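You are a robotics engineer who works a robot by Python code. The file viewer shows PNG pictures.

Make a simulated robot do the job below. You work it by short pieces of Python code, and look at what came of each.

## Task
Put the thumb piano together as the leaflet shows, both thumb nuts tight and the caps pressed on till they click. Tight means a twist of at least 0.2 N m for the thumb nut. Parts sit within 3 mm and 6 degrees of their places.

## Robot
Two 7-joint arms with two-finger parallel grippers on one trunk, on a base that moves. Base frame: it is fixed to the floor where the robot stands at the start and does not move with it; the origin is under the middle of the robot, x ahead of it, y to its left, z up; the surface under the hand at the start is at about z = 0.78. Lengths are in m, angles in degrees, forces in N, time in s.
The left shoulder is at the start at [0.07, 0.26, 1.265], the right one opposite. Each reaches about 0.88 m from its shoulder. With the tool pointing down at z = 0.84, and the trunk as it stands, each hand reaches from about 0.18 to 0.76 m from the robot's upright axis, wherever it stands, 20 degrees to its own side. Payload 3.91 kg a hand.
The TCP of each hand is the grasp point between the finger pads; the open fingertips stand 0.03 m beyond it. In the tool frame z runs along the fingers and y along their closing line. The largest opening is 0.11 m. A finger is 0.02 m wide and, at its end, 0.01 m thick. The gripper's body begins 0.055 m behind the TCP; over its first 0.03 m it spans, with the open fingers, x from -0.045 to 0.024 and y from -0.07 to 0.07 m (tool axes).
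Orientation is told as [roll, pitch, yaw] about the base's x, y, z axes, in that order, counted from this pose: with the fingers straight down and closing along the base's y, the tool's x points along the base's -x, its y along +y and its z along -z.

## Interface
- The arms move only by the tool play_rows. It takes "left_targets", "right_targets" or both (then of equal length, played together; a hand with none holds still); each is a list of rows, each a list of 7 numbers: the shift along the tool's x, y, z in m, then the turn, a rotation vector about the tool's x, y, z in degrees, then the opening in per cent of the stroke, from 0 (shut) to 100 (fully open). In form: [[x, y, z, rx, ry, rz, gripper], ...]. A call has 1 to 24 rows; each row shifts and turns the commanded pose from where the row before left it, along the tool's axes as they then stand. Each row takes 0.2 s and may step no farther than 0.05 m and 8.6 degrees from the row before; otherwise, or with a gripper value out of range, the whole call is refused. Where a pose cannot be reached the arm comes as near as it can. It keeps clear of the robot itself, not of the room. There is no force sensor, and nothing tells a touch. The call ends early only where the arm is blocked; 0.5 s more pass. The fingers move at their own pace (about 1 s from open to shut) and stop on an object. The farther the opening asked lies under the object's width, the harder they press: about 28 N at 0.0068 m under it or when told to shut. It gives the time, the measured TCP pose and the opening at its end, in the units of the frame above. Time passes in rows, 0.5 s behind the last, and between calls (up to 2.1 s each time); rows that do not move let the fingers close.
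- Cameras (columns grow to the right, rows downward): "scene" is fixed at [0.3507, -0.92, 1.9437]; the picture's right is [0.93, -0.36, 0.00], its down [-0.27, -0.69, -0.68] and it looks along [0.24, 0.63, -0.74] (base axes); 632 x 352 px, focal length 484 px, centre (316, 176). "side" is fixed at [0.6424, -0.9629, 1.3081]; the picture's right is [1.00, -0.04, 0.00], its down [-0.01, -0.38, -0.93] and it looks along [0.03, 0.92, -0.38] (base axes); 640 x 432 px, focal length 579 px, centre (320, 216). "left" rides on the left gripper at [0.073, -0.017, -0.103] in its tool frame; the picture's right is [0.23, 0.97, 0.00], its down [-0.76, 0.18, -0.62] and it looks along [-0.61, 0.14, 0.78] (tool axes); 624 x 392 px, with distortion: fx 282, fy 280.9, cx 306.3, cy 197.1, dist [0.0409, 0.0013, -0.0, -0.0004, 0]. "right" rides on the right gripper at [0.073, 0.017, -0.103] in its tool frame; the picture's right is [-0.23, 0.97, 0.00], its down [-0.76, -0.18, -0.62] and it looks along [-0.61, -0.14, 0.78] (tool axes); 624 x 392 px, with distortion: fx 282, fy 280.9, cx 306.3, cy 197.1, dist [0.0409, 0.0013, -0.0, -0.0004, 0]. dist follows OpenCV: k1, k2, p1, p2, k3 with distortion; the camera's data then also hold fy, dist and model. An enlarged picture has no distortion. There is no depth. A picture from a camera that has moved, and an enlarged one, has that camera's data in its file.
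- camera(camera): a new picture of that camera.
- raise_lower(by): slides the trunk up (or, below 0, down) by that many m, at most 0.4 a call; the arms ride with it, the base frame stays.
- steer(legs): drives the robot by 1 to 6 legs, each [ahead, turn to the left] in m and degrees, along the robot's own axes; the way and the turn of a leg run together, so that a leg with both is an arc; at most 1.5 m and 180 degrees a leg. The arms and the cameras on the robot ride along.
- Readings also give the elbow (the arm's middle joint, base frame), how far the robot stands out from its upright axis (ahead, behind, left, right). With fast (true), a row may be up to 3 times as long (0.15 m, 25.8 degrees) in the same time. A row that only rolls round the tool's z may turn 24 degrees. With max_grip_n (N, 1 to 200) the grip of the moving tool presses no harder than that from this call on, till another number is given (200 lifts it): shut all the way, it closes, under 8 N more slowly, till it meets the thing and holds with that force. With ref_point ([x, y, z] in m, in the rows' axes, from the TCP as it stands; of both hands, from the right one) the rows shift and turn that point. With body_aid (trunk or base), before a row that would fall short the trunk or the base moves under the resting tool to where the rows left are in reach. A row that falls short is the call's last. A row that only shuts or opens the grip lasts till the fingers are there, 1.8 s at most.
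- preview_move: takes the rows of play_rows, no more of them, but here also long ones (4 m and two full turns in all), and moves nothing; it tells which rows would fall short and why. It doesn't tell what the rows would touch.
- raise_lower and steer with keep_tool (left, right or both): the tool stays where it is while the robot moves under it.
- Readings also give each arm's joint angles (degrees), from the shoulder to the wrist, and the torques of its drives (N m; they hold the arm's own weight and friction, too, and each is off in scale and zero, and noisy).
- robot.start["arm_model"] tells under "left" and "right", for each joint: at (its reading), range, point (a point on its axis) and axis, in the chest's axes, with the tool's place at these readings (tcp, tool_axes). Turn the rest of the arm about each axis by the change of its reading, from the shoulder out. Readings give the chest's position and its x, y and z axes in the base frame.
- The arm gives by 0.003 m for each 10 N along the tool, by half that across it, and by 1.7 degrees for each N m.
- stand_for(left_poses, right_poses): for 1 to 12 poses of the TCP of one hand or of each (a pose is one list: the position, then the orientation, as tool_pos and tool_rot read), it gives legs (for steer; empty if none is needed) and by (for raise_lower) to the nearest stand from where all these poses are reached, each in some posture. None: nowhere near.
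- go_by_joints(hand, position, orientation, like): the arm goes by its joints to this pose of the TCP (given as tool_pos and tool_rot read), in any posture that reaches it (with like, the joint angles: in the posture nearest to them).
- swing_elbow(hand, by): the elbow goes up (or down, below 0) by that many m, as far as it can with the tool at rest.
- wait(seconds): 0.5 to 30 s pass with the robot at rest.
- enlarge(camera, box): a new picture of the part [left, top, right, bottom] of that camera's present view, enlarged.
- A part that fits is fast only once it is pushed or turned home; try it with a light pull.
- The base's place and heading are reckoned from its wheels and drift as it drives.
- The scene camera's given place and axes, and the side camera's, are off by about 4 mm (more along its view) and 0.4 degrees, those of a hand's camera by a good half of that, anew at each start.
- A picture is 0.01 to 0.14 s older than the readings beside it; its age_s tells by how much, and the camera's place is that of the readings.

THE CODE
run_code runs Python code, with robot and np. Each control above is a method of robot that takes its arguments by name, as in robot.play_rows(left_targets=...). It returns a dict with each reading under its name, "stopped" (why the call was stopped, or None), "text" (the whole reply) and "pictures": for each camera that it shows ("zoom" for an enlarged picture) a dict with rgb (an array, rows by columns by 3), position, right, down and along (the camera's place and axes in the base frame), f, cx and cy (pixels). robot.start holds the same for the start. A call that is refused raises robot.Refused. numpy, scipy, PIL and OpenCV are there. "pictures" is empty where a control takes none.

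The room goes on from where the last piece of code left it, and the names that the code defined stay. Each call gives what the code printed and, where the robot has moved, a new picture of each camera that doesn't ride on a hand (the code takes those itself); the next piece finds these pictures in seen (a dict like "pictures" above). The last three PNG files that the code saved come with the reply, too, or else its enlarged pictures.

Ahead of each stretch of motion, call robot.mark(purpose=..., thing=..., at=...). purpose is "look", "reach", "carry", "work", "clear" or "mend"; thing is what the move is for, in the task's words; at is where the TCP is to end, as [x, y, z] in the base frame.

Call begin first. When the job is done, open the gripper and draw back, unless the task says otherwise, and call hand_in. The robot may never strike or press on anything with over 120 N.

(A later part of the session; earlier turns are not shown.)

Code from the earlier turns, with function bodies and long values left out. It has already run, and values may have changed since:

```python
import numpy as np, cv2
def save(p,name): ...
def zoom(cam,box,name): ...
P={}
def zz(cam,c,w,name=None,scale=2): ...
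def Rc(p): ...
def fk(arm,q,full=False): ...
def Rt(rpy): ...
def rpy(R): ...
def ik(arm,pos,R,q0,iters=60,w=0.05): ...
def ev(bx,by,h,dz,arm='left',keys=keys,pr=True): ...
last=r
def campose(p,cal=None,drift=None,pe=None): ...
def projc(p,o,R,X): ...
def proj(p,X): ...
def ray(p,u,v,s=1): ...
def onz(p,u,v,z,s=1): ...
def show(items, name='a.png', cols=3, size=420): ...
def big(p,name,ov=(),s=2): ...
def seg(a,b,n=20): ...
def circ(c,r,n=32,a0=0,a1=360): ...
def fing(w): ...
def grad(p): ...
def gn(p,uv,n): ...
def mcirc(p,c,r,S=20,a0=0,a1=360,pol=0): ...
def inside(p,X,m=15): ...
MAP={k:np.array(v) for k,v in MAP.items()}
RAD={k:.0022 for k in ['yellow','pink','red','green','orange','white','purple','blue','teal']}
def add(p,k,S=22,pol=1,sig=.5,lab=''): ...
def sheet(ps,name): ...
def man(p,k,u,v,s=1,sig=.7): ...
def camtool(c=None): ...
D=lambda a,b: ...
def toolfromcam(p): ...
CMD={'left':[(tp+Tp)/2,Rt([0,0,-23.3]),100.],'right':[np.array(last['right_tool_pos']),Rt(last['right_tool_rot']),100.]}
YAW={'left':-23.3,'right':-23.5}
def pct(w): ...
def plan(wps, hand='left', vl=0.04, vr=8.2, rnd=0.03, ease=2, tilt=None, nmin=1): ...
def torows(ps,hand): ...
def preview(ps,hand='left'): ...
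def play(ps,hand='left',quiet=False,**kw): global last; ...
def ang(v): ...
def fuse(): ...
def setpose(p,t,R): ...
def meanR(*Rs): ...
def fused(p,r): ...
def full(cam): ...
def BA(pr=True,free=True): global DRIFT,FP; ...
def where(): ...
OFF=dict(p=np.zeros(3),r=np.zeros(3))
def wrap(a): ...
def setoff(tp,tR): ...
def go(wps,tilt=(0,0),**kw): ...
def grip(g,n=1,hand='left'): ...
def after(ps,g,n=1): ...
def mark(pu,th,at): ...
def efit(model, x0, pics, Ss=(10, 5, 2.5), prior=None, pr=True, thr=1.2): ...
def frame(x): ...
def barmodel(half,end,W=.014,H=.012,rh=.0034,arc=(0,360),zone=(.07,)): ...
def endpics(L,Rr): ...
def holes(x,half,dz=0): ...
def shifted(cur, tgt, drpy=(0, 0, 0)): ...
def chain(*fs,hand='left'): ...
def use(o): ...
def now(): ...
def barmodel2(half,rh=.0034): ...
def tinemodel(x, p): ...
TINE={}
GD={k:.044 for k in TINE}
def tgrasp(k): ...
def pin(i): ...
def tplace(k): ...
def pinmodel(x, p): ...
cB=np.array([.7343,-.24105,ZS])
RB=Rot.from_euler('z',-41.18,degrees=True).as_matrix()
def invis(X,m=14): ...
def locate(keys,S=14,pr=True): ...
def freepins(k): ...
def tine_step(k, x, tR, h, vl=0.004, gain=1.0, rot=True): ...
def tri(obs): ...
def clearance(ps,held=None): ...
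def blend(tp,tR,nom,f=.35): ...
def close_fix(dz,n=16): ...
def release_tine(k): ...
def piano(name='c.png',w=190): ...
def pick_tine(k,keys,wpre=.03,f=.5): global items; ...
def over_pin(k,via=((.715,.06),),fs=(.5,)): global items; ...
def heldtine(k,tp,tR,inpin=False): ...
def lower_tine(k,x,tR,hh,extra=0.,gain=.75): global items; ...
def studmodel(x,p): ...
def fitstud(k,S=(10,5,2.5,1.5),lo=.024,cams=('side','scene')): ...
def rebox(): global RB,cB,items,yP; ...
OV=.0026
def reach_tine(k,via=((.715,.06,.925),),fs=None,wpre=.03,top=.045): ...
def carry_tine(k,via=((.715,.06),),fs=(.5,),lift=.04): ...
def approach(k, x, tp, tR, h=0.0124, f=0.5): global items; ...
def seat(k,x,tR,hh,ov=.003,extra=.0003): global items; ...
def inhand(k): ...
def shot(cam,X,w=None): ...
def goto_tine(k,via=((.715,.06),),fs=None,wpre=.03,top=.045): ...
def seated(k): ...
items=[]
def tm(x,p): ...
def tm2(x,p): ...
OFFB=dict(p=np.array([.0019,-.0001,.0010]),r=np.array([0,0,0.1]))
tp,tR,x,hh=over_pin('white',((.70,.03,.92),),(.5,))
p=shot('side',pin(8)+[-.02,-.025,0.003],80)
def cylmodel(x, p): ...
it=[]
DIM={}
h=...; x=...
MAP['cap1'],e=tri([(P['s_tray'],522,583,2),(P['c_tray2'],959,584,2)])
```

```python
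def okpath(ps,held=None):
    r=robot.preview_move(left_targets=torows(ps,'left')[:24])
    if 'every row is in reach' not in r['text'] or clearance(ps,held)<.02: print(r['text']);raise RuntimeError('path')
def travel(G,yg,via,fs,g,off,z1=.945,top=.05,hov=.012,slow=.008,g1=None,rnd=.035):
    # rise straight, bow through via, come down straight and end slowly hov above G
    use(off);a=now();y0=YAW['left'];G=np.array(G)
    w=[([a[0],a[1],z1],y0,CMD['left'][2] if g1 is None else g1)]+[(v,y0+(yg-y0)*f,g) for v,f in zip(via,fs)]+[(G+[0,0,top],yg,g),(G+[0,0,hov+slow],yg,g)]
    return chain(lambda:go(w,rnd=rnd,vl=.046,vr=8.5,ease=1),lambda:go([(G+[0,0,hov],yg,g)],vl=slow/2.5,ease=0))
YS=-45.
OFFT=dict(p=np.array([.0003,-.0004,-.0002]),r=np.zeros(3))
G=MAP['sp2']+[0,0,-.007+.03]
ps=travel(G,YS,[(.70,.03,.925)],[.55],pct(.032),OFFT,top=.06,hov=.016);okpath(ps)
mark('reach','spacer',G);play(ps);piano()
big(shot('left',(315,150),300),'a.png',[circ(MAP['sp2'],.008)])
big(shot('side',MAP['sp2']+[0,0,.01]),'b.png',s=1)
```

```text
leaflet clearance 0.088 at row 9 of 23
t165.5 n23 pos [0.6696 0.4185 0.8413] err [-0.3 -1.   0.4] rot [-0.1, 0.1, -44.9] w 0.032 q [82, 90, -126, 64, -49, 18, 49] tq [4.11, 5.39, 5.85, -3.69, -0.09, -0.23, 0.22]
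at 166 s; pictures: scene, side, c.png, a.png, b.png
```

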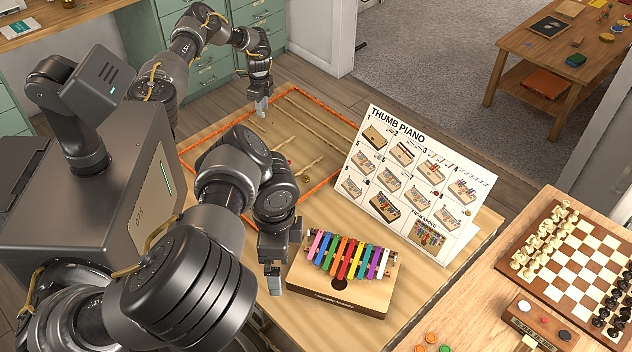

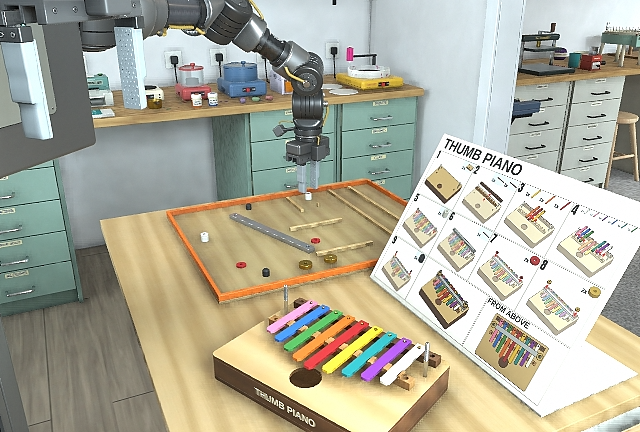

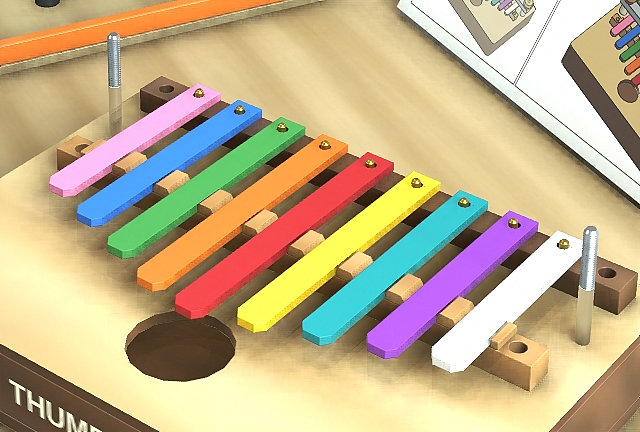

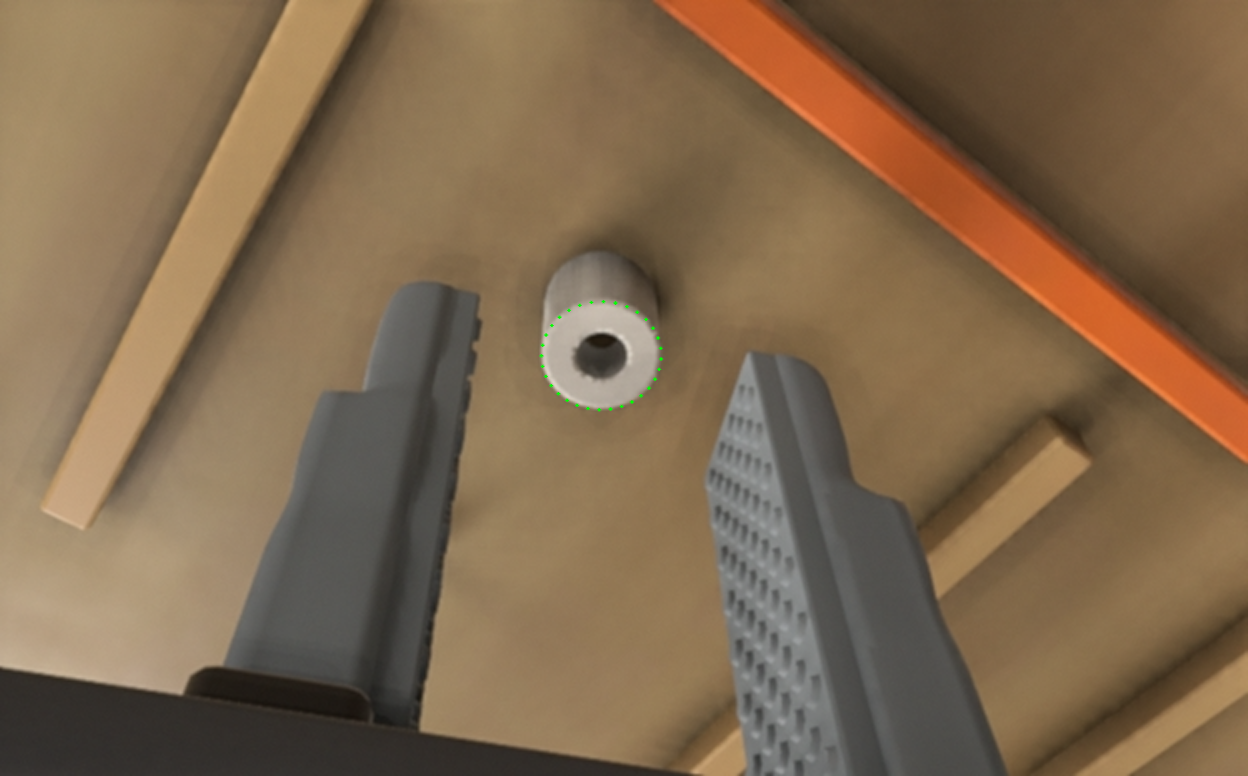

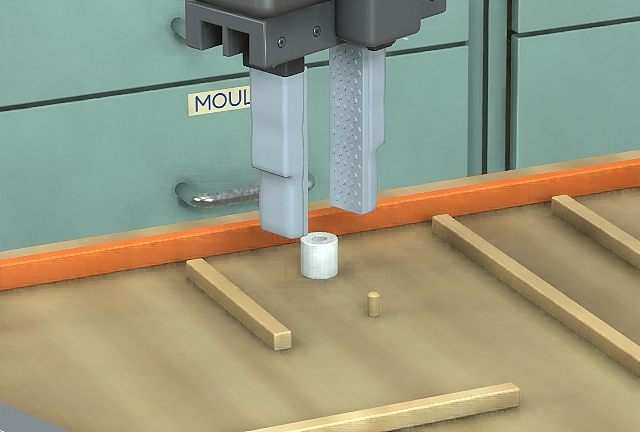

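```python
HELD={}
def pick_round(k,depth,w0,wexp,force=14,keys=None,f=.5,yaw=None):
    global items
    items=[];tp,tR=locate(keys or [k],25);blend(tp,tR,OFFT,f);G=MAP[k]+[0,0,.03-depth];yaw=rpy(tR)[2] if yaw is None else yaw
    yaw=YAW['left']+OFF['r'][2]
    play(go([(G+[0,0,.006],yaw,pct(w0)),(G,yaw,pct(w0))],vl=.005,ease=0))
    tp,tR=locate(keys or [k],25);e=tR.T@(G-tp)*1000;print('grasp miss (tool axes)',e.round(2))
    if abs(e[2])>2 or abs(e[1])>2.5: raise RuntimeError('off')
    play(grip(0),max_grip_n=force)
    if abs(last['left_gripper_width']-wexp)>.0016: raise RuntimeError('grip width')
    ztop=.03-depth+e[2]/1000;h=tp+tR@[e[0]/1000,0,ztop];tp,tR=toolfromcam(full('left'));h=tp+tR@[e[0]/1000,0,ztop]
    p=shot('left',h);u,kk,_,ring=mcirc(p,h,RAD[k],30);items.append((p,u,90,[ring[::3]],k));o,d=ray(p,*u);o=tR.T@(o-tp);d=tR.T@d
    HELD['top']=o+d*(ztop-o[2])/d[2];HELD['k']=k;print('top centre in hand',(HELD['top']*1000).round(2));show(items,'a.png',8,200)
def to_stud(k,stud,h,via,fs,yaw=YS,z1=None,hov=.004,name=None):
    T=MAP[stud]+[0,0,h]-Rt([0,0,yaw])@HELD['top']
    ps=travel(T,yaw,via,fs,0,OFFB,z1=z1 or now()[2]+.06,top=.032,hov=hov,slow=.007);okpath(ps)
    mark('carry',name or k,T);play(ps)
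rebox()
pick_round('sp2',.007,.032,.0155)
OFFB=dict(p=np.array([.0003,-.0008,.0008]),r=np.array([0,0,0.]))
to_stud('sp2','studL',.016,[(.67,.1,.935)],[.5],name='spacer')
big(shot('left',(315,130),300),'b.png',[circ(MAP['studL']-[0,0,.0521],.003),circ(MAP['rbL'],.0035)])
big(shot('side',MAP['studL'],80),'c.png')
```

```text
studL [ 0.6211 -0.1832  0.8743] moved [ 0.01  0.03 -0.01]
studR [ 0.805  -0.3429  0.8744] moved [ 0.02  0.02 -0.  ]
efit n 416 med 0.26 in1px 0.92
rail [ 0.7326 -0.2399  0.8336] -40.86935483814272 moved [-0.43  0.4   0.02]
[array([-0.1214, -0.03  ,  0.0407]), array([ 0.1222, -0.0305,  0.0408])]
loc ['sp2'] [ 0.1  -0.06  0.06] [-0. -0. -0.] maxres 0.0
tool [0.6701 0.4188 0.8411] [ -0.12   0.11 -44.96] minus cmd [ 0.19 -0.71  0.21]
t166.7 n4 pos [0.6699 0.4196 0.825 ] err [-0.1 -0.1  0.3] rot [-0.2, 0.1, -44.9] w 0.032 q [78, 88, -128, 63, -43, 20, 52] tq [4.1, 7.09, 4.93, -4.31, -0.03, -0.23, 0.21]
loc ['sp2'] [ 0.1  -0.32  0.15] [-0. -0. -0.] maxres 0.1
tool [0.6696 0.4194 0.8247] [ -0.23   0.15 -45.  ] minus cmd [-0.37 -0.29  0.03]
grasp miss (tool axes) [-0.62  0.25  0.02]
t168.1 n1 pos [0.6703 0.4196 0.8255] err [ 0.3 -0.1  0.8] rot [-0.3, 0.2, -44.9] w 0.0143 q [78, 88, -128, 63, -44, 20, 52] tq [3.44, 5.9, 4.54, -4.48, 0.13, -0.15, 0.27]
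top centre in hand [-0.39 -0.1  23.02]
leaflet clearance 0.139 at row 10 of 19
t172.4 n19 pos [ 0.6231 -0.181   0.9167] err [2.5 1.1 0.2] rot [-0.2, 0.1, -45.0] w 0.0142 q [93, 32, -115, 123, -68, -10, 156] tq [17.21, 1.12, 7.55, -0.25, 0.07, -0.18, 0.21]
at 172 s; pictures: scene, side, a.png, b.png, c.png
```

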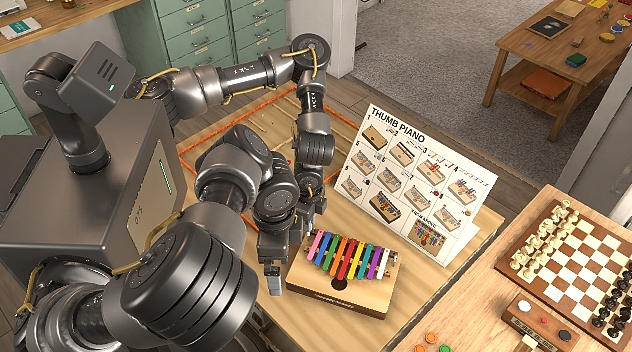

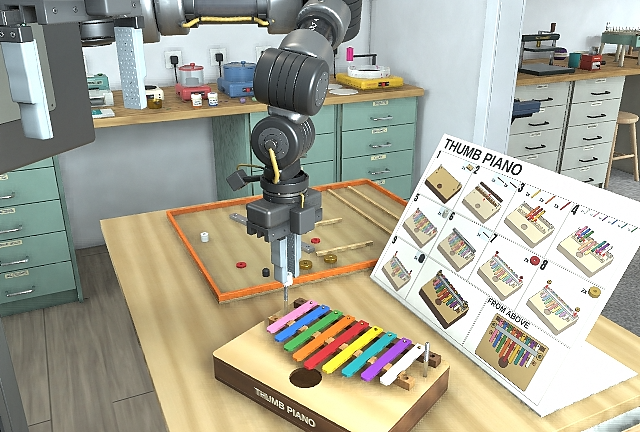

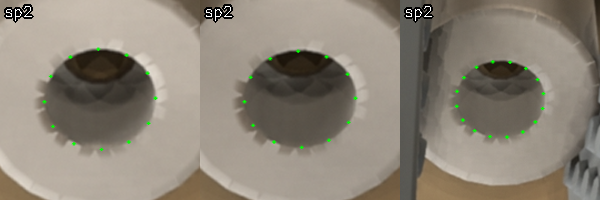

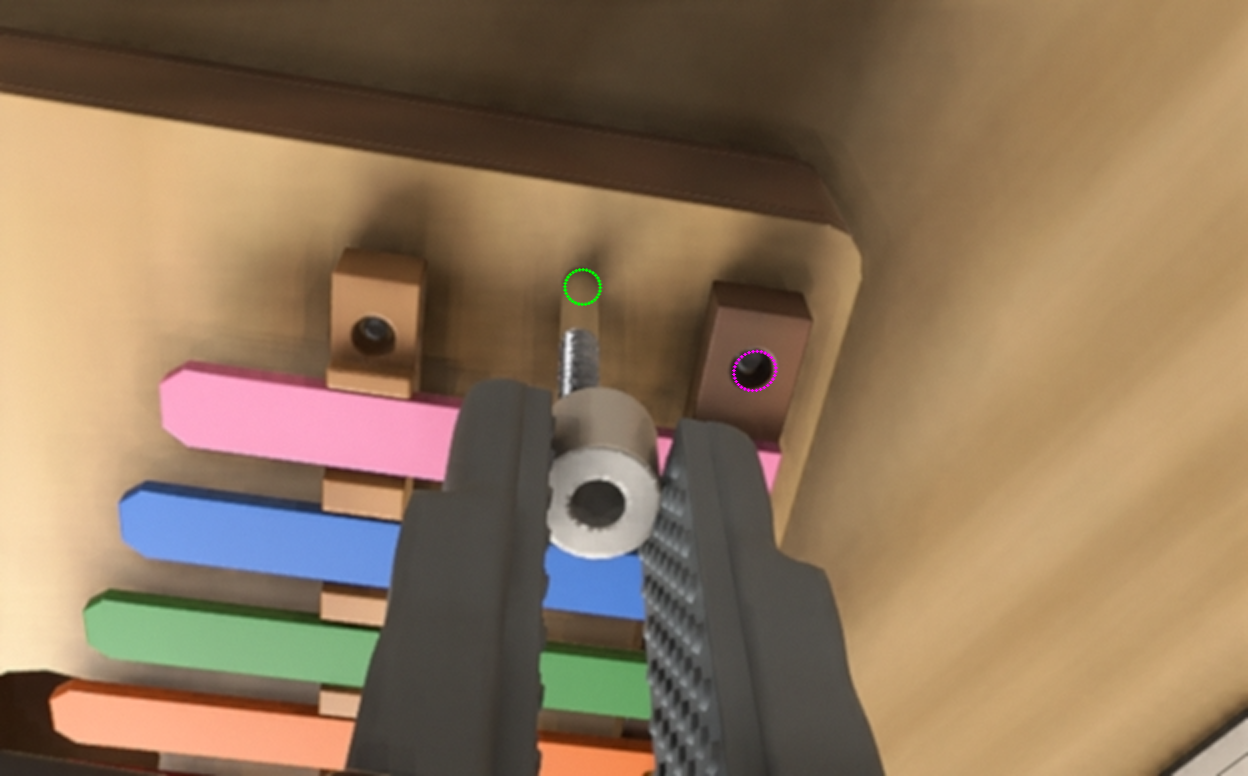

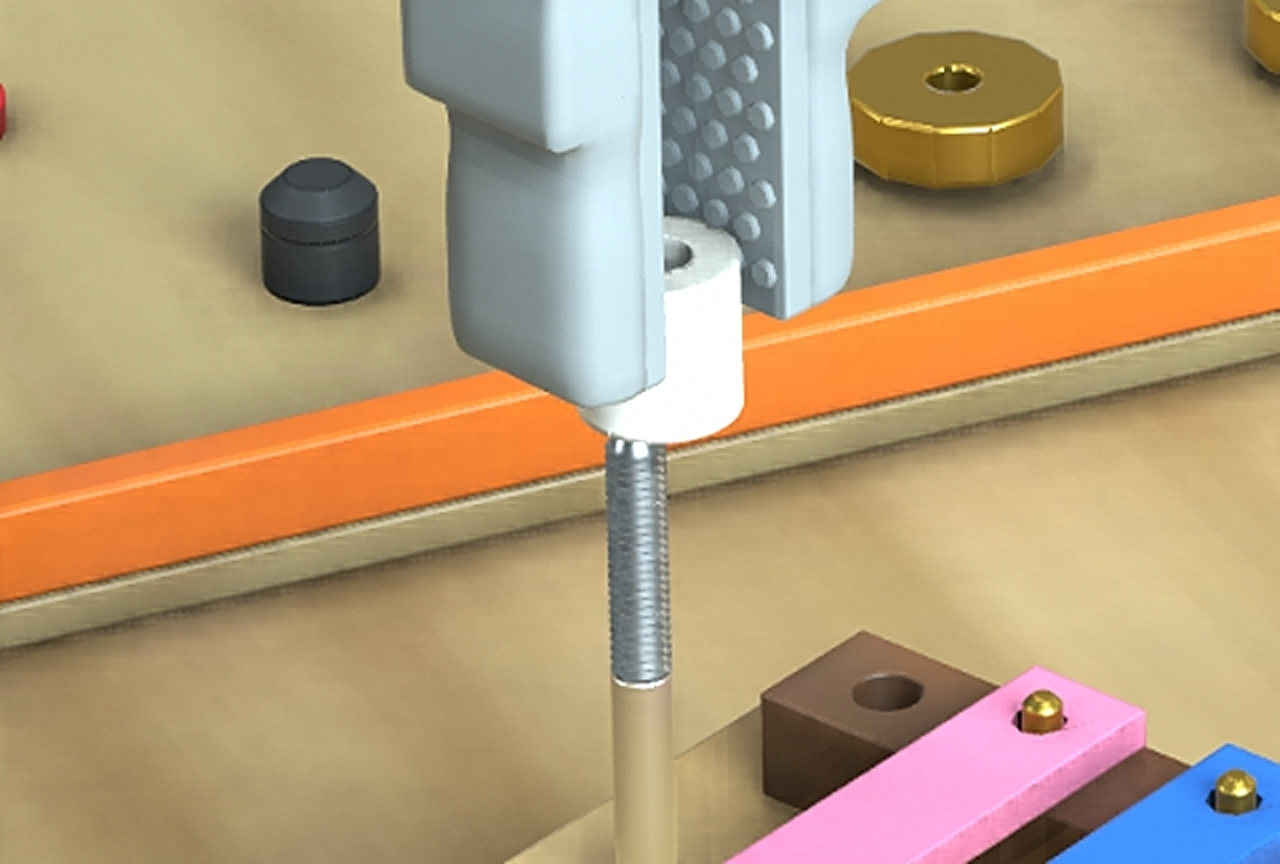

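```python
def hidden(X,o,tp,tR,w):
    # points hidden from a camera at o by the fingers
    Xt=(X-tp)@tR;ot=tR.T@(o-tp);h=np.zeros(len(X),bool)
    for s in np.linspace(.0008,.09,120):
        d=ot-Xt;d/=np.linalg.norm(d,axis=1)[:,None];Q=Xt+d*s;th=np.where(Q[:,2]>.005,.0105,.018)
        h|=(np.abs(Q[:,0])<.0113)&(Q[:,2]<.0312)&(np.abs(Q[:,1])>w/2+.0002)&(np.abs(Q[:,1])<w/2+th)
    return h
def vismask(L,o,tp,tR,w): return [~hidden(l,o,tp,tR,w) for l in L]
def runs(m):
    i=np.flatnonzero(m);return [r for r in np.split(i,np.flatnonzero(np.diff(i)>1)+1) if len(r)>=3]
def heldround(stud,r,h,rh=None,tp=None,tR=None,zsig=.0007,on=False,cams=('side','scene')):
    top=tp+tR@HELD['top'];w=last['left_gripper_width'];ps=[shot('left',top+[0,0,-h/2],110)]+[shot(c,top-[0,0,h/2],75) for c in cams]
    def geo(x,p):
        o,_=campose(p);c=np.array(x[:3]);a=ang(o-c);n=np.array([-np.sin(np.radians(a)),np.cos(np.radians(a)),0])*r;hh=np.array([0,0,h])
        L=[circ(c,r,40,a+95,a+265),circ(c-hh,r,40,a-80,a+80),seg(c+n-hh*.1,c+n-hh*.9,12),seg(c-n-hh*.1,c-n-hh*.9,12)]
        if p['cam']=='left' and rh and not on: L+=[circ(c,r,30,a-70,a+70),circ(c,rh,40)]
        return L
    for p in ps: p['vis']=[runs(m) for m in vismask(geo(top,p),campose(p)[0],tp,tR,w)]
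    m=lambda x,p:[l[i] for l,rs in zip(geo(x,p),p['vis']) for i in rs]
    use_=[p for p in ps if sum(len(i) for rs in p['vis'] for i in rs)>6]
    x=efit(m,top,use_,(5,3,2),prior=[.001,.001,zsig/3],pr=False);HELD['top']=tR.T@(x-tp);e=x-[0,0,h]-MAP[stud]
    print('in hand',(HELD['top']*1000).round(2),'bottom centre vs stud tip (x,y,z)',(e*1000).round(2))
    show([(p,x-[0,0,h/2],170 if p['cam']=='left' else 95 if p['cam']=='side' else 60,([np.vstack(m(x,p))[::2]] if any(p is q for q in use_) else [])+[circ(MAP[stud]-[0,0,.026],.003,12)],p['cam']) for p in ps],'b.png',3,400)
    return x,e
def maphole(k,X,r=.0034,arc=(0,360)):
    ob=[]
    for c in('side','scene'):
        p=shot(c,X);u=mcirc(p,X,r,7,*arc)[0];ob.append((p,u[0],u[1],1))
    print(k,*tri(ob));MAP[k]=np.mean([onz(p,u,v,X[2]) for p,u,v,_ in ob],0);RAD[k]=.0036
for k,s,arc in(('rfL',-1,(70,250)),('rfR',1,(0,360))): maphole(k,cB+RB@[s*.1118,-.0632,0],arc=arc);print(RB.T@(MAP[k]-cB))
items=[];tp,tR=locate(['rbL','rfL'],20);x,e=heldround('studL',.0079,.0157,.0033,tp,tR)
```

```text
rfL [ 0.6069 -0.2139  0.8335] [0.1, 0.1]
[-0.112  -0.0626  0.    ]
rfR [ 0.7759 -0.361   0.834 ] [0.0, 0.0]
[ 0.1118 -0.0628  0.    ]
loc ['rbL', 'rfL'] [ 0.66  0.35 -0.24] [ 0.01 -0.01  0.  ] maxres 0.4
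tool [ 0.6231 -0.181   0.916 ] [ -0.12   0.14 -45.02] minus cmd [ 2.49  1.08 -0.51]
in hand [-0.81  0.18 23.93] bottom centre vs stud tip (x,y,z) [2.61 1.79 2.08]
at 172 s; pictures: b.png
```

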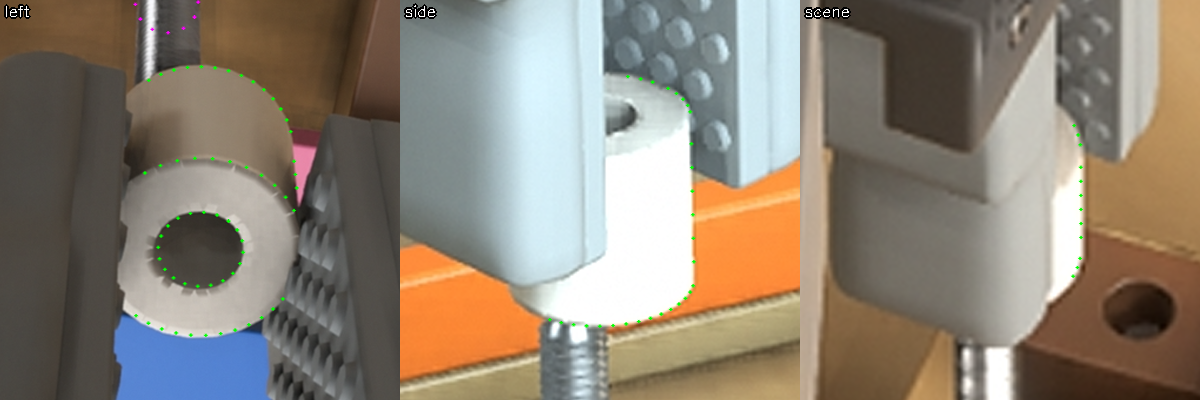

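```python
def nudge(d,vl=.0012,tilt=None,dy=0):
    p,R,g=CMD['left'];return plan([(p+np.array(d),YAW['left']+dy,g)],tilt=rpy(R)[:2] if tilt is None else tilt,vl=vl,ease=0)
play(nudge([-e[0]*.8,-e[1]*.8,-.0002]))
items=[];tp,tR=locate(['rbL','rfL'],20);x,e=heldround('studL',.0079,.0157,.0033,tp,tR)
```

```text
t173.2 n3 pos [ 0.6198 -0.1841  0.9163] err [ 1.3 -0.6 -0. ] rot [-0.2, 0.1, -45.0] w 0.0142 q [93, 32, -115, 123, -69, -10, 157] tq [17.13, 0.3, 7.64, -0.4, -0.09, -0.02, 0.27]
loc ['rbL', 'rfL'] [1.1  0.88 0.12] [ 0.   -0.01  0.05] maxres 1.3
tool [ 0.6203 -0.1835  0.9169] [ -0.13   0.15 -44.93] minus cmd [1.78 0.04 0.54]
in hand [-0.75  0.15 23.9 ] bottom centre vs stud tip (x,y,z) [-0.26 -0.66  2.96]
at 173 s; pictures: scene, side, b.png
```

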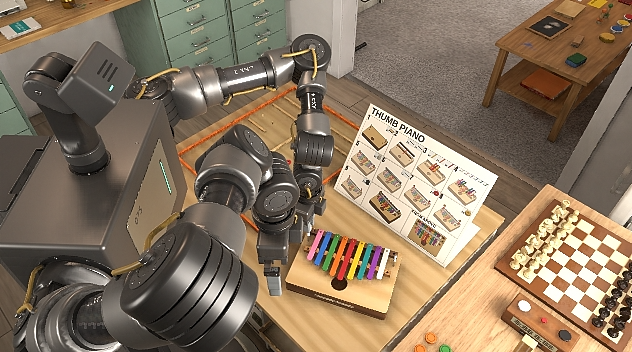

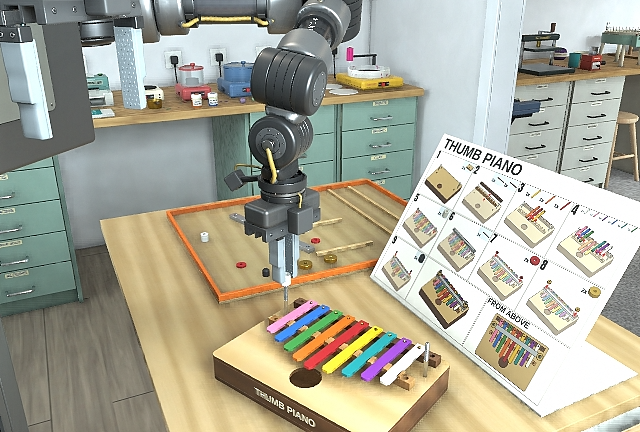

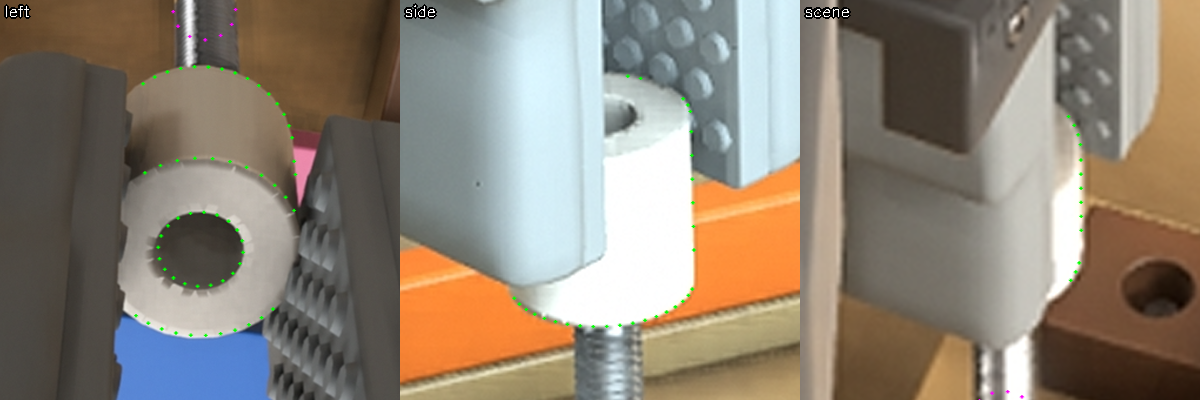

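```python
def slide_down(e,dist,first=.006,gain=.6):
    t0=np.array(last['left_joint torques']);d1=e[2]+first
    play(nudge([-e[0]*gain,-e[1]*gain,-d1],vl=.002))
    dz=last['left_tool_pos'][2]-CMD['left'][0][2];dt=np.array(last['left_joint torques'])-t0;print('dz',round(dz*1000,1),'dtq',dt.round(1))
    if dt[0]<-3: raise RuntimeError('resistance')
    p,R,g=CMD['left'];play(plan([(p-[0,0,dist-first],YAW['left'],g)],tilt=rpy(R)[:2],vl=.008,ease=1))
slide_down(e,.0521-.0003)
items=[];tp,tR=locate(['rbL','rfL'],30);print('spacer bottom',tp[2]-HELD['top'][2]-.0157)
big(shot('side',MAP['studL']-[0,0,.035],80),'a.png',s=1);big(shot('left',(315,130),300),'b.png',s=1)
```

```text
t174.6 n5 pos [ 0.6198 -0.1823  0.9071] err [ 1.1  0.8 -0.3] rot [-0.1, 0.0, -45.0] w 0.0142 q [92, 32, -115, 122, -68, -12, 157] tq [15.48, 0.34, 6.9, 0.54, 0.13, 0.37, 0.19]
dz -0.3 dtq [-1.6  0.  -0.7  0.9  0.2  0.4 -0.1]
t176.5 n7 pos [ 0.6199 -0.1833  0.8612] err [ 1.2 -0.2 -0.4] rot [-0.2, 0.2, -45.0] w 0.0142 q [86, 31, -117, 117, -65, -16, 152] tq [16.83, 1.91, 7.61, 0.89, 0.1, -0.19, 0.22]
loc ['rbL', 'rfL'] [1.15 0.47 0.08] [ 0.04 -0.03 -0.07] maxres 1.6
tool [ 0.621  -0.1832  0.8615] [ -0.1    0.21 -45.08] minus cmd [ 2.34 -0.14 -0.1 ]
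spacer bottom 0.8218766798073794
at 177 s; pictures: scene, side, a.png, b.png
```

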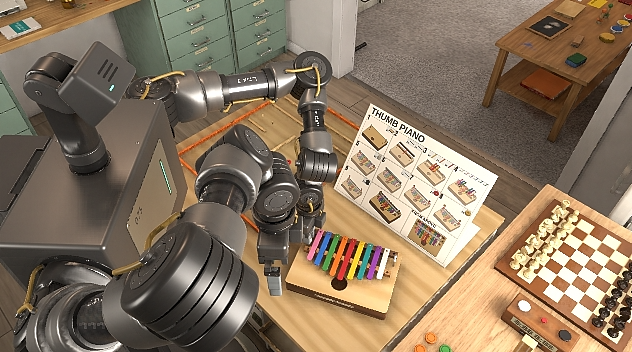

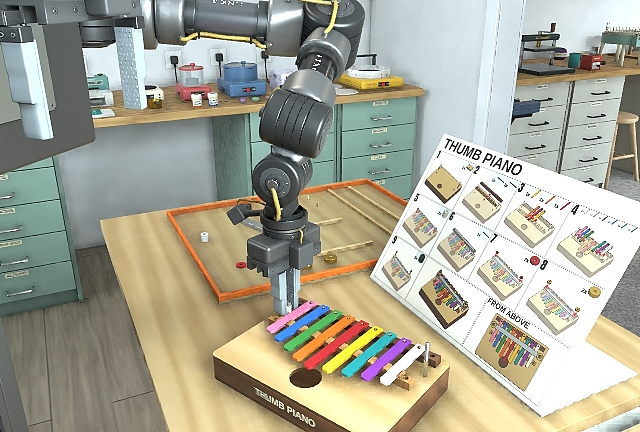

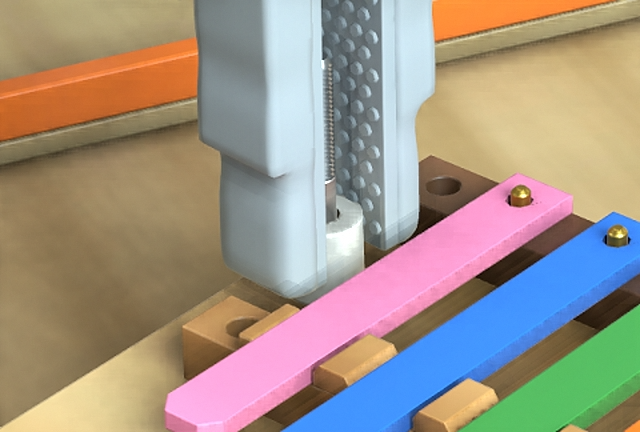

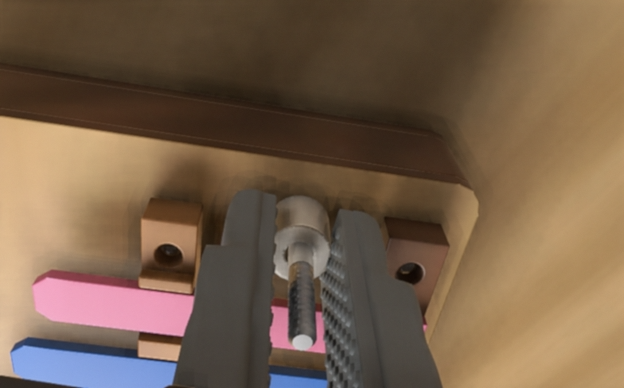

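```python
mark('clear','spacer',now()+[0,0,.06]);play(grip(pct(.019)),quiet=True)
G=MAP['sp1']+[0,0,-.007+.03]
ps=travel(G,YS-10,[(.645,-.04,.92),(.555,.14,.88)],[.5,.9],pct(.032),OFFT,top=.045,hov=.016);okpath(ps)
mark('reach','spacer',G);play(ps);rebox();piano()
big(shot('left',(315,150),300),'b.png',[circ(MAP['sp1'],.008)],s=1)
```

```text
leaflet clearance 0.149 at row 5 of 16
t181.2 n16 pos [0.4428 0.1776 0.8411] err [ 1.2 -0.2  0.2] rot [-0.1, -0.1, -54.8] w 0.0324 q [67, 103, -130, 136, -34, -35, 71] tq [-1.59, 8.88, 3.48, 2.94, -0.07, -0.07, 0.23]
studL [ 0.6212 -0.183   0.8743] moved [ 0.09  0.19 -0.01]
studR [ 0.805  -0.3429  0.8744] moved [-0.03  0.05 -0.  ]
efit n 406 med 0.26 in1px 0.93
rail [ 0.7325 -0.24    0.8336] -41.28868189729191 moved [-0.05 -0.09  0.02]
[array([-0.1213, -0.0306,  0.0407]), array([ 0.1223, -0.0294,  0.0408])]
at 181 s; pictures: scene, side, a.png, c.png, b.png
```

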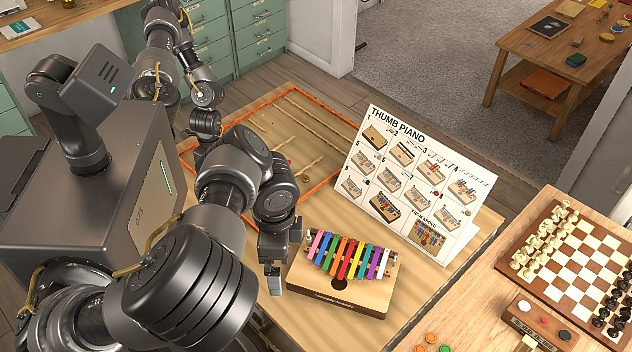

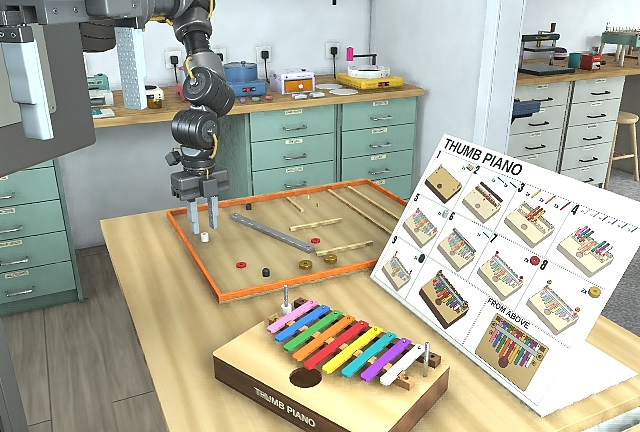

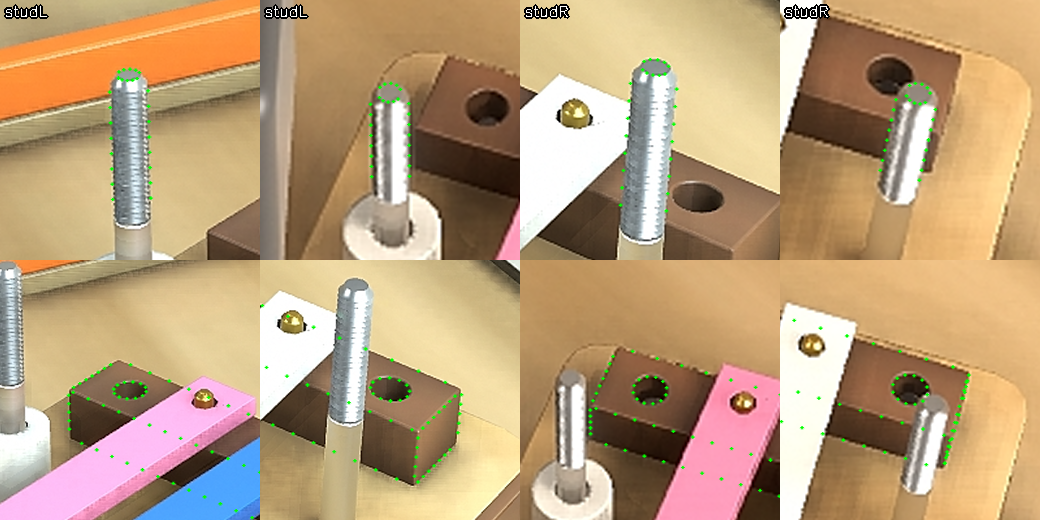

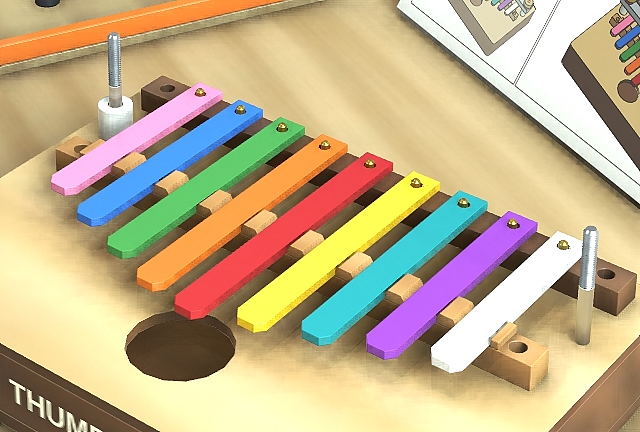

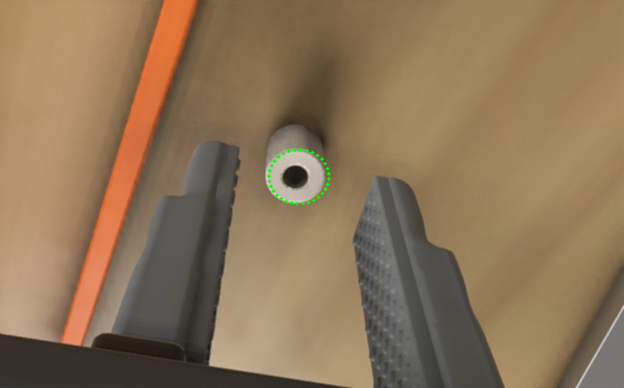

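```python
for k,s,arc in(('rfL',-1,(70,250)),('rfR',1,(0,360))): maphole(k,MAP[k],arc=arc)
pick_round('sp1',.007,.032,.0148)
HELD['top'][2]+=.0005
OFFB=dict(p=np.array([.0015,-.0002,.0005]),r=np.array([0,0,0.]))
to_stud('sp1','studR',.016,[(.555,.13,.885),(.68,-.06,.935)],[.2,.6],yaw=-42.,z1=.86,name='spacer')
items=[];tp,tR=locate(['rbR','rfR'],20);x,e=heldround('studR',.0079,.0157,.0033,tp,tR);show(items,'c.png',4,150)
```

```text
rfL [ 0.6063 -0.2142  0.8334] [0.1, 0.1]
rfR [ 0.7759 -0.3607  0.8339] [0.0, 0.0]
loc ['sp1'] [0.72 0.59 0.05] [ 0.01 -0.01 -0.  ] maxres 0.2
tool [0.4428 0.178  0.8411] [ -0.03  -0.1  -54.76] minus cmd [1.17 0.2  0.23]
t182.4 n4 pos [0.4421 0.1779 0.8243] err [ 0.9  0.4 -0.4] rot [0.0, -0.1, -54.8] w 0.0324 q [61, 99, -130, 134, -27, -36, 69] tq [-0.92, 10.61, 2.94, 3.17, 0.01, -0.05, 0.21]
loc ['sp1'] [ 1.29 -0.06  0.39] [-0.   -0.01 -0.  ] maxres 0.2
tool [0.4424 0.1784 0.8245] [  0.04  -0.03 -54.74] minus cmd [ 1.26  0.9  -0.16]
grasp miss (tool axes) [-0.52 -1.   -0.17]
t183.7 n1 pos [0.4419 0.1775 0.8258] err [0.7 0.  1.1] rot [-0.1, -0.1, -54.8] w 0.0143 q [61, 99, -130, 134, -27, -36, 69] tq [-0.88, 10.63, 3.13, 2.41, -0.08, -0.14, 0.25]
top centre in hand [ 0.32 -0.15 22.83]
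leaflet clearance 0.131 at row 8 of 20
t188.2 n20 pos [ 0.8057 -0.3428  0.9165] err [ 1.9 -0.  -0.7] rot [0.1, 0.0, -42.2] w 0.0142 q [90, 5, -114, 51, -71, 14, 120] tq [23.78, 0.3, 6.17, -3.17, 0.03, -0.12, 0.26]
loc ['rbR', 'rfR'] [ 0.37  0.56 -0.42] [ 0.01 -0.01  0.01] maxres 0.4
tool [ 0.8057 -0.3417  0.9159] [  0.08   0.   -42.19] minus cmd [ 1.84  1.1  -1.3 ]
in hand [ 0.14  0.   23.17] bottom centre vs stud tip (x,y,z) [0.59 1.33 2.65]
at 188 s; pictures: scene, side, a.png, b.png, c.png
```

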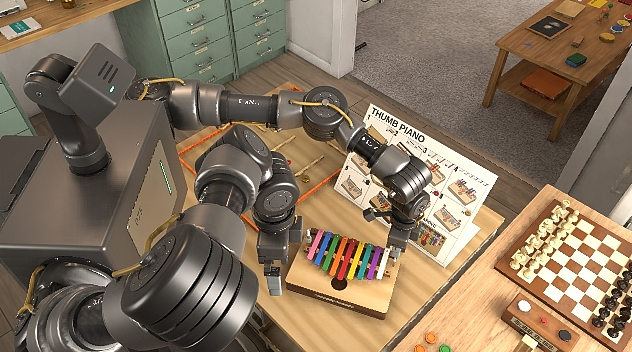

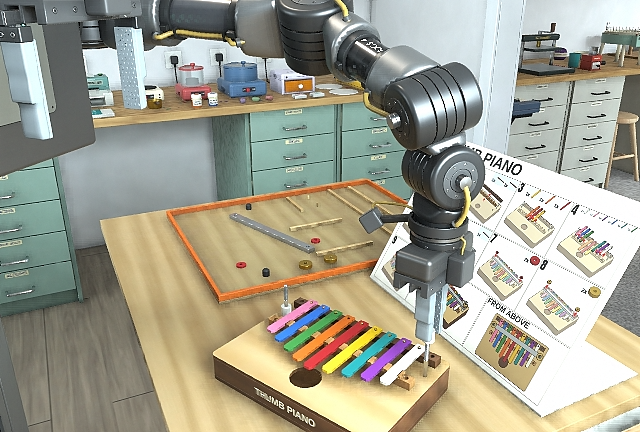

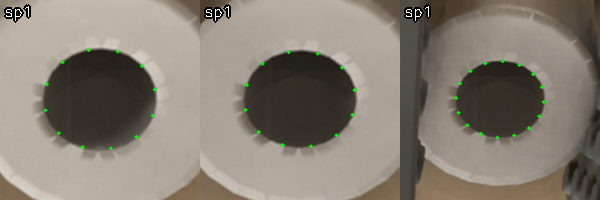

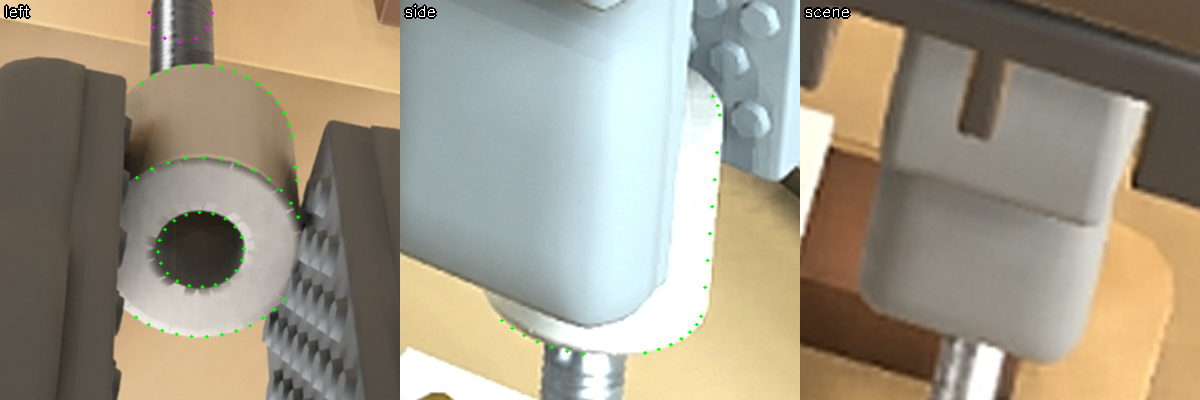

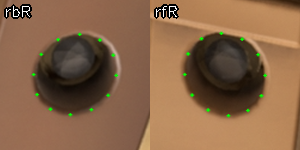

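```python
def slide_down(e,dist,first=.006,gain=.7,vl=.008,lim=-3.5):
    t0=np.array(last['left_joint torques']);a=min(.001,max(0,e[2]-.0015))
    play(chain(lambda:nudge([-e[0]*gain,-e[1]*gain,-a],vl=.0012),lambda:nudge([0,0,-(e[2]-a+first)],vl=.002)))
    dz=last['left_tool_pos'][2]-CMD['left'][0][2];dt=np.array(last['left_joint torques'])-t0;print('dz',round(dz*1000,1),'dtq',dt.round(1))
    if dt[0]<lim: raise RuntimeError('resistance')
    if dist>first:
        p,R,g=CMD['left'];play(plan([(p-[0,0,dist-first],YAW['left'],g)],tilt=rpy(R)[:2],vl=vl,ease=1))
slide_down(e,.0485)
mark('clear','spacer',now()+[0,0,.06]);play(grip(pct(.019)),quiet=True)
big(shot('side',MAP['studR']-[0,0,.035],80),'a.png',s=1);big(shot('left',(315,130),300),'b.png',s=1)
print(MAP['bar1'],MAP['bar2'],D('bar1','bar2'),D('studL','studR'),ang(MAP['bar2']-MAP['bar1']))
```

```text
t189.6 n6 pos [ 0.805  -0.3427  0.9064] err [ 1.6  1.  -2.1] rot [0.1, 0.1, -42.2] w 0.0142 q [89, 4, -116, 50, -69, 16, 120] tq [23.9, 0.54, 6.06, -3.37, 0.08, -0.22, 0.21]
dz -2.1 dtq [ 0.1  0.2 -0.1 -0.2  0.  -0.1 -0.1]
t191.3 n7 pos [ 0.8052 -0.3438  0.865 ] err [ 1.8 -0.1 -1. ] rot [0.2, -0.1, -42.2] w 0.0142 q [84, 2, -118, 44, -66, 15, 118] tq [22.91, 0.3, 5.29, -2.91, -0.05, 0.05, 0.22]
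[0.4966 0.2966 0.7955] [0.6619 0.1176 0.7955] 0.24363331385480863 0.24357753479093816 -47.27707128902183
at 192 s; pictures: scene, side, a.png, b.png
```

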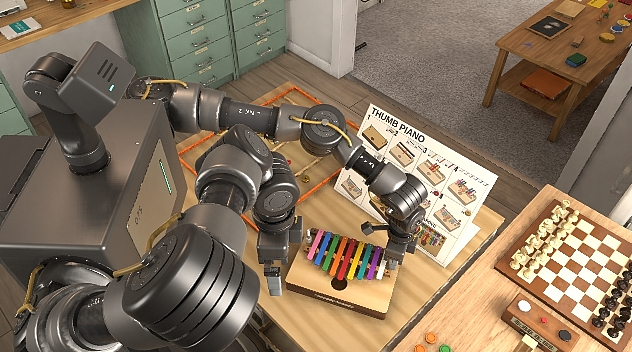

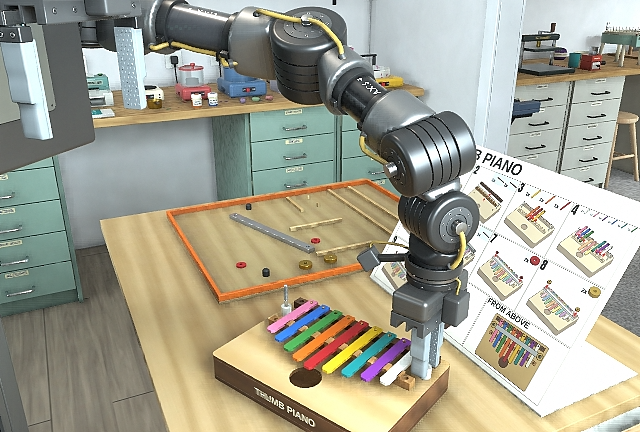

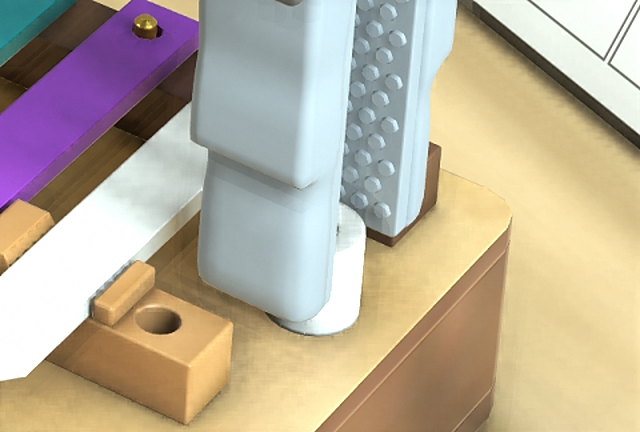

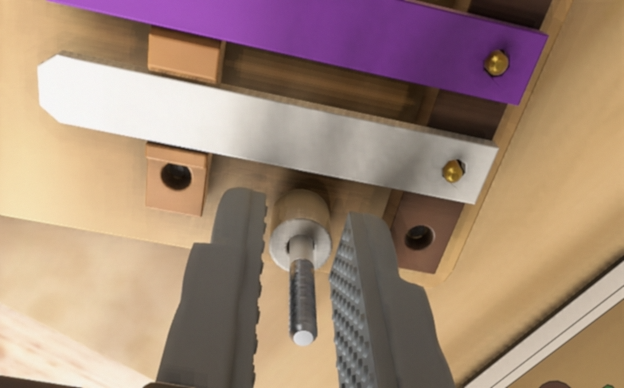

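```python
c=(MAP['bar1']+MAP['bar2'])/2;yb=ang(MAP['bar2']-MAP['bar1']);G=np.array([c[0],c[1],c[2]-.0075+.03])
ps=travel(G,yb,[(.68,-.02,.925)],[.55],pct(.036),OFFT,top=.06,hov=.016);okpath(ps)
mark('reach','pressure bar',G);play(ps);rebox();piano()
items=[];tp,tR=locate(['wa2','bar2','nutA','nutB'],20)
def barmid(x,p):
    c,R=frame(x);return [l@R.T+c for l in [seg([-.06,x[5]/2,0],[.04,x[5]/2,0],50),seg([-.06,-x[5]/2,0],[.04,-x[5]/2,0],50)]]
p=shot('left',(315,130),330);x=efit(barmid,[*c,np.radians(yb),0,.018],[p],(8,4,2),prior=[.002,.002,1e-6,.02,1e-6,.003]);print((x[:3]-c)*1000,np.degrees(x[3]),x[5])
big(p,'b.png',[np.vstack(barmid(x,p))[::3]],s=1)
```

```text
leaflet clearance 0.112 at row 9 of 20
t196.5 n20 pos [0.5803 0.2081 0.8346] err [1.4 0.6 0.4] rot [0.2, 0.2, -47.2] w 0.0348 q [83, 96, -126, 116, -50, -17, 80] tq [2.67, 3.75, 6.4, 0.75, -0.02, -0.2, 0.22]
studL [ 0.6213 -0.1831  0.8743] moved [ 0.13 -0.11 -0.  ]
studR [ 0.805  -0.343   0.8744] moved [-0.04 -0.15 -0.  ]
efit n 413 med 0.25 in1px 0.92
rail [ 0.7326 -0.2402  0.8336] -41.3272641023527 moved [ 0.04 -0.14  0.04]
[array([-0.1212, -0.0306,  0.0407]), array([ 0.1223, -0.0294,  0.0408])]
loc [] [0. 0. 0.] [0. 0. 0.] maxres None
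tool [0.5795 0.2081 0.8341] [  0.13   0.23 -47.19] minus cmd [ 0.56  0.64 -0.07]
efit n 102 med 0.23 in1px 1.0
[0.2017 0.1863 0.    ] -47.25613569915127 0.01784266482043988
at 196 s; pictures: scene, side, a.png, c.png, b.png
```

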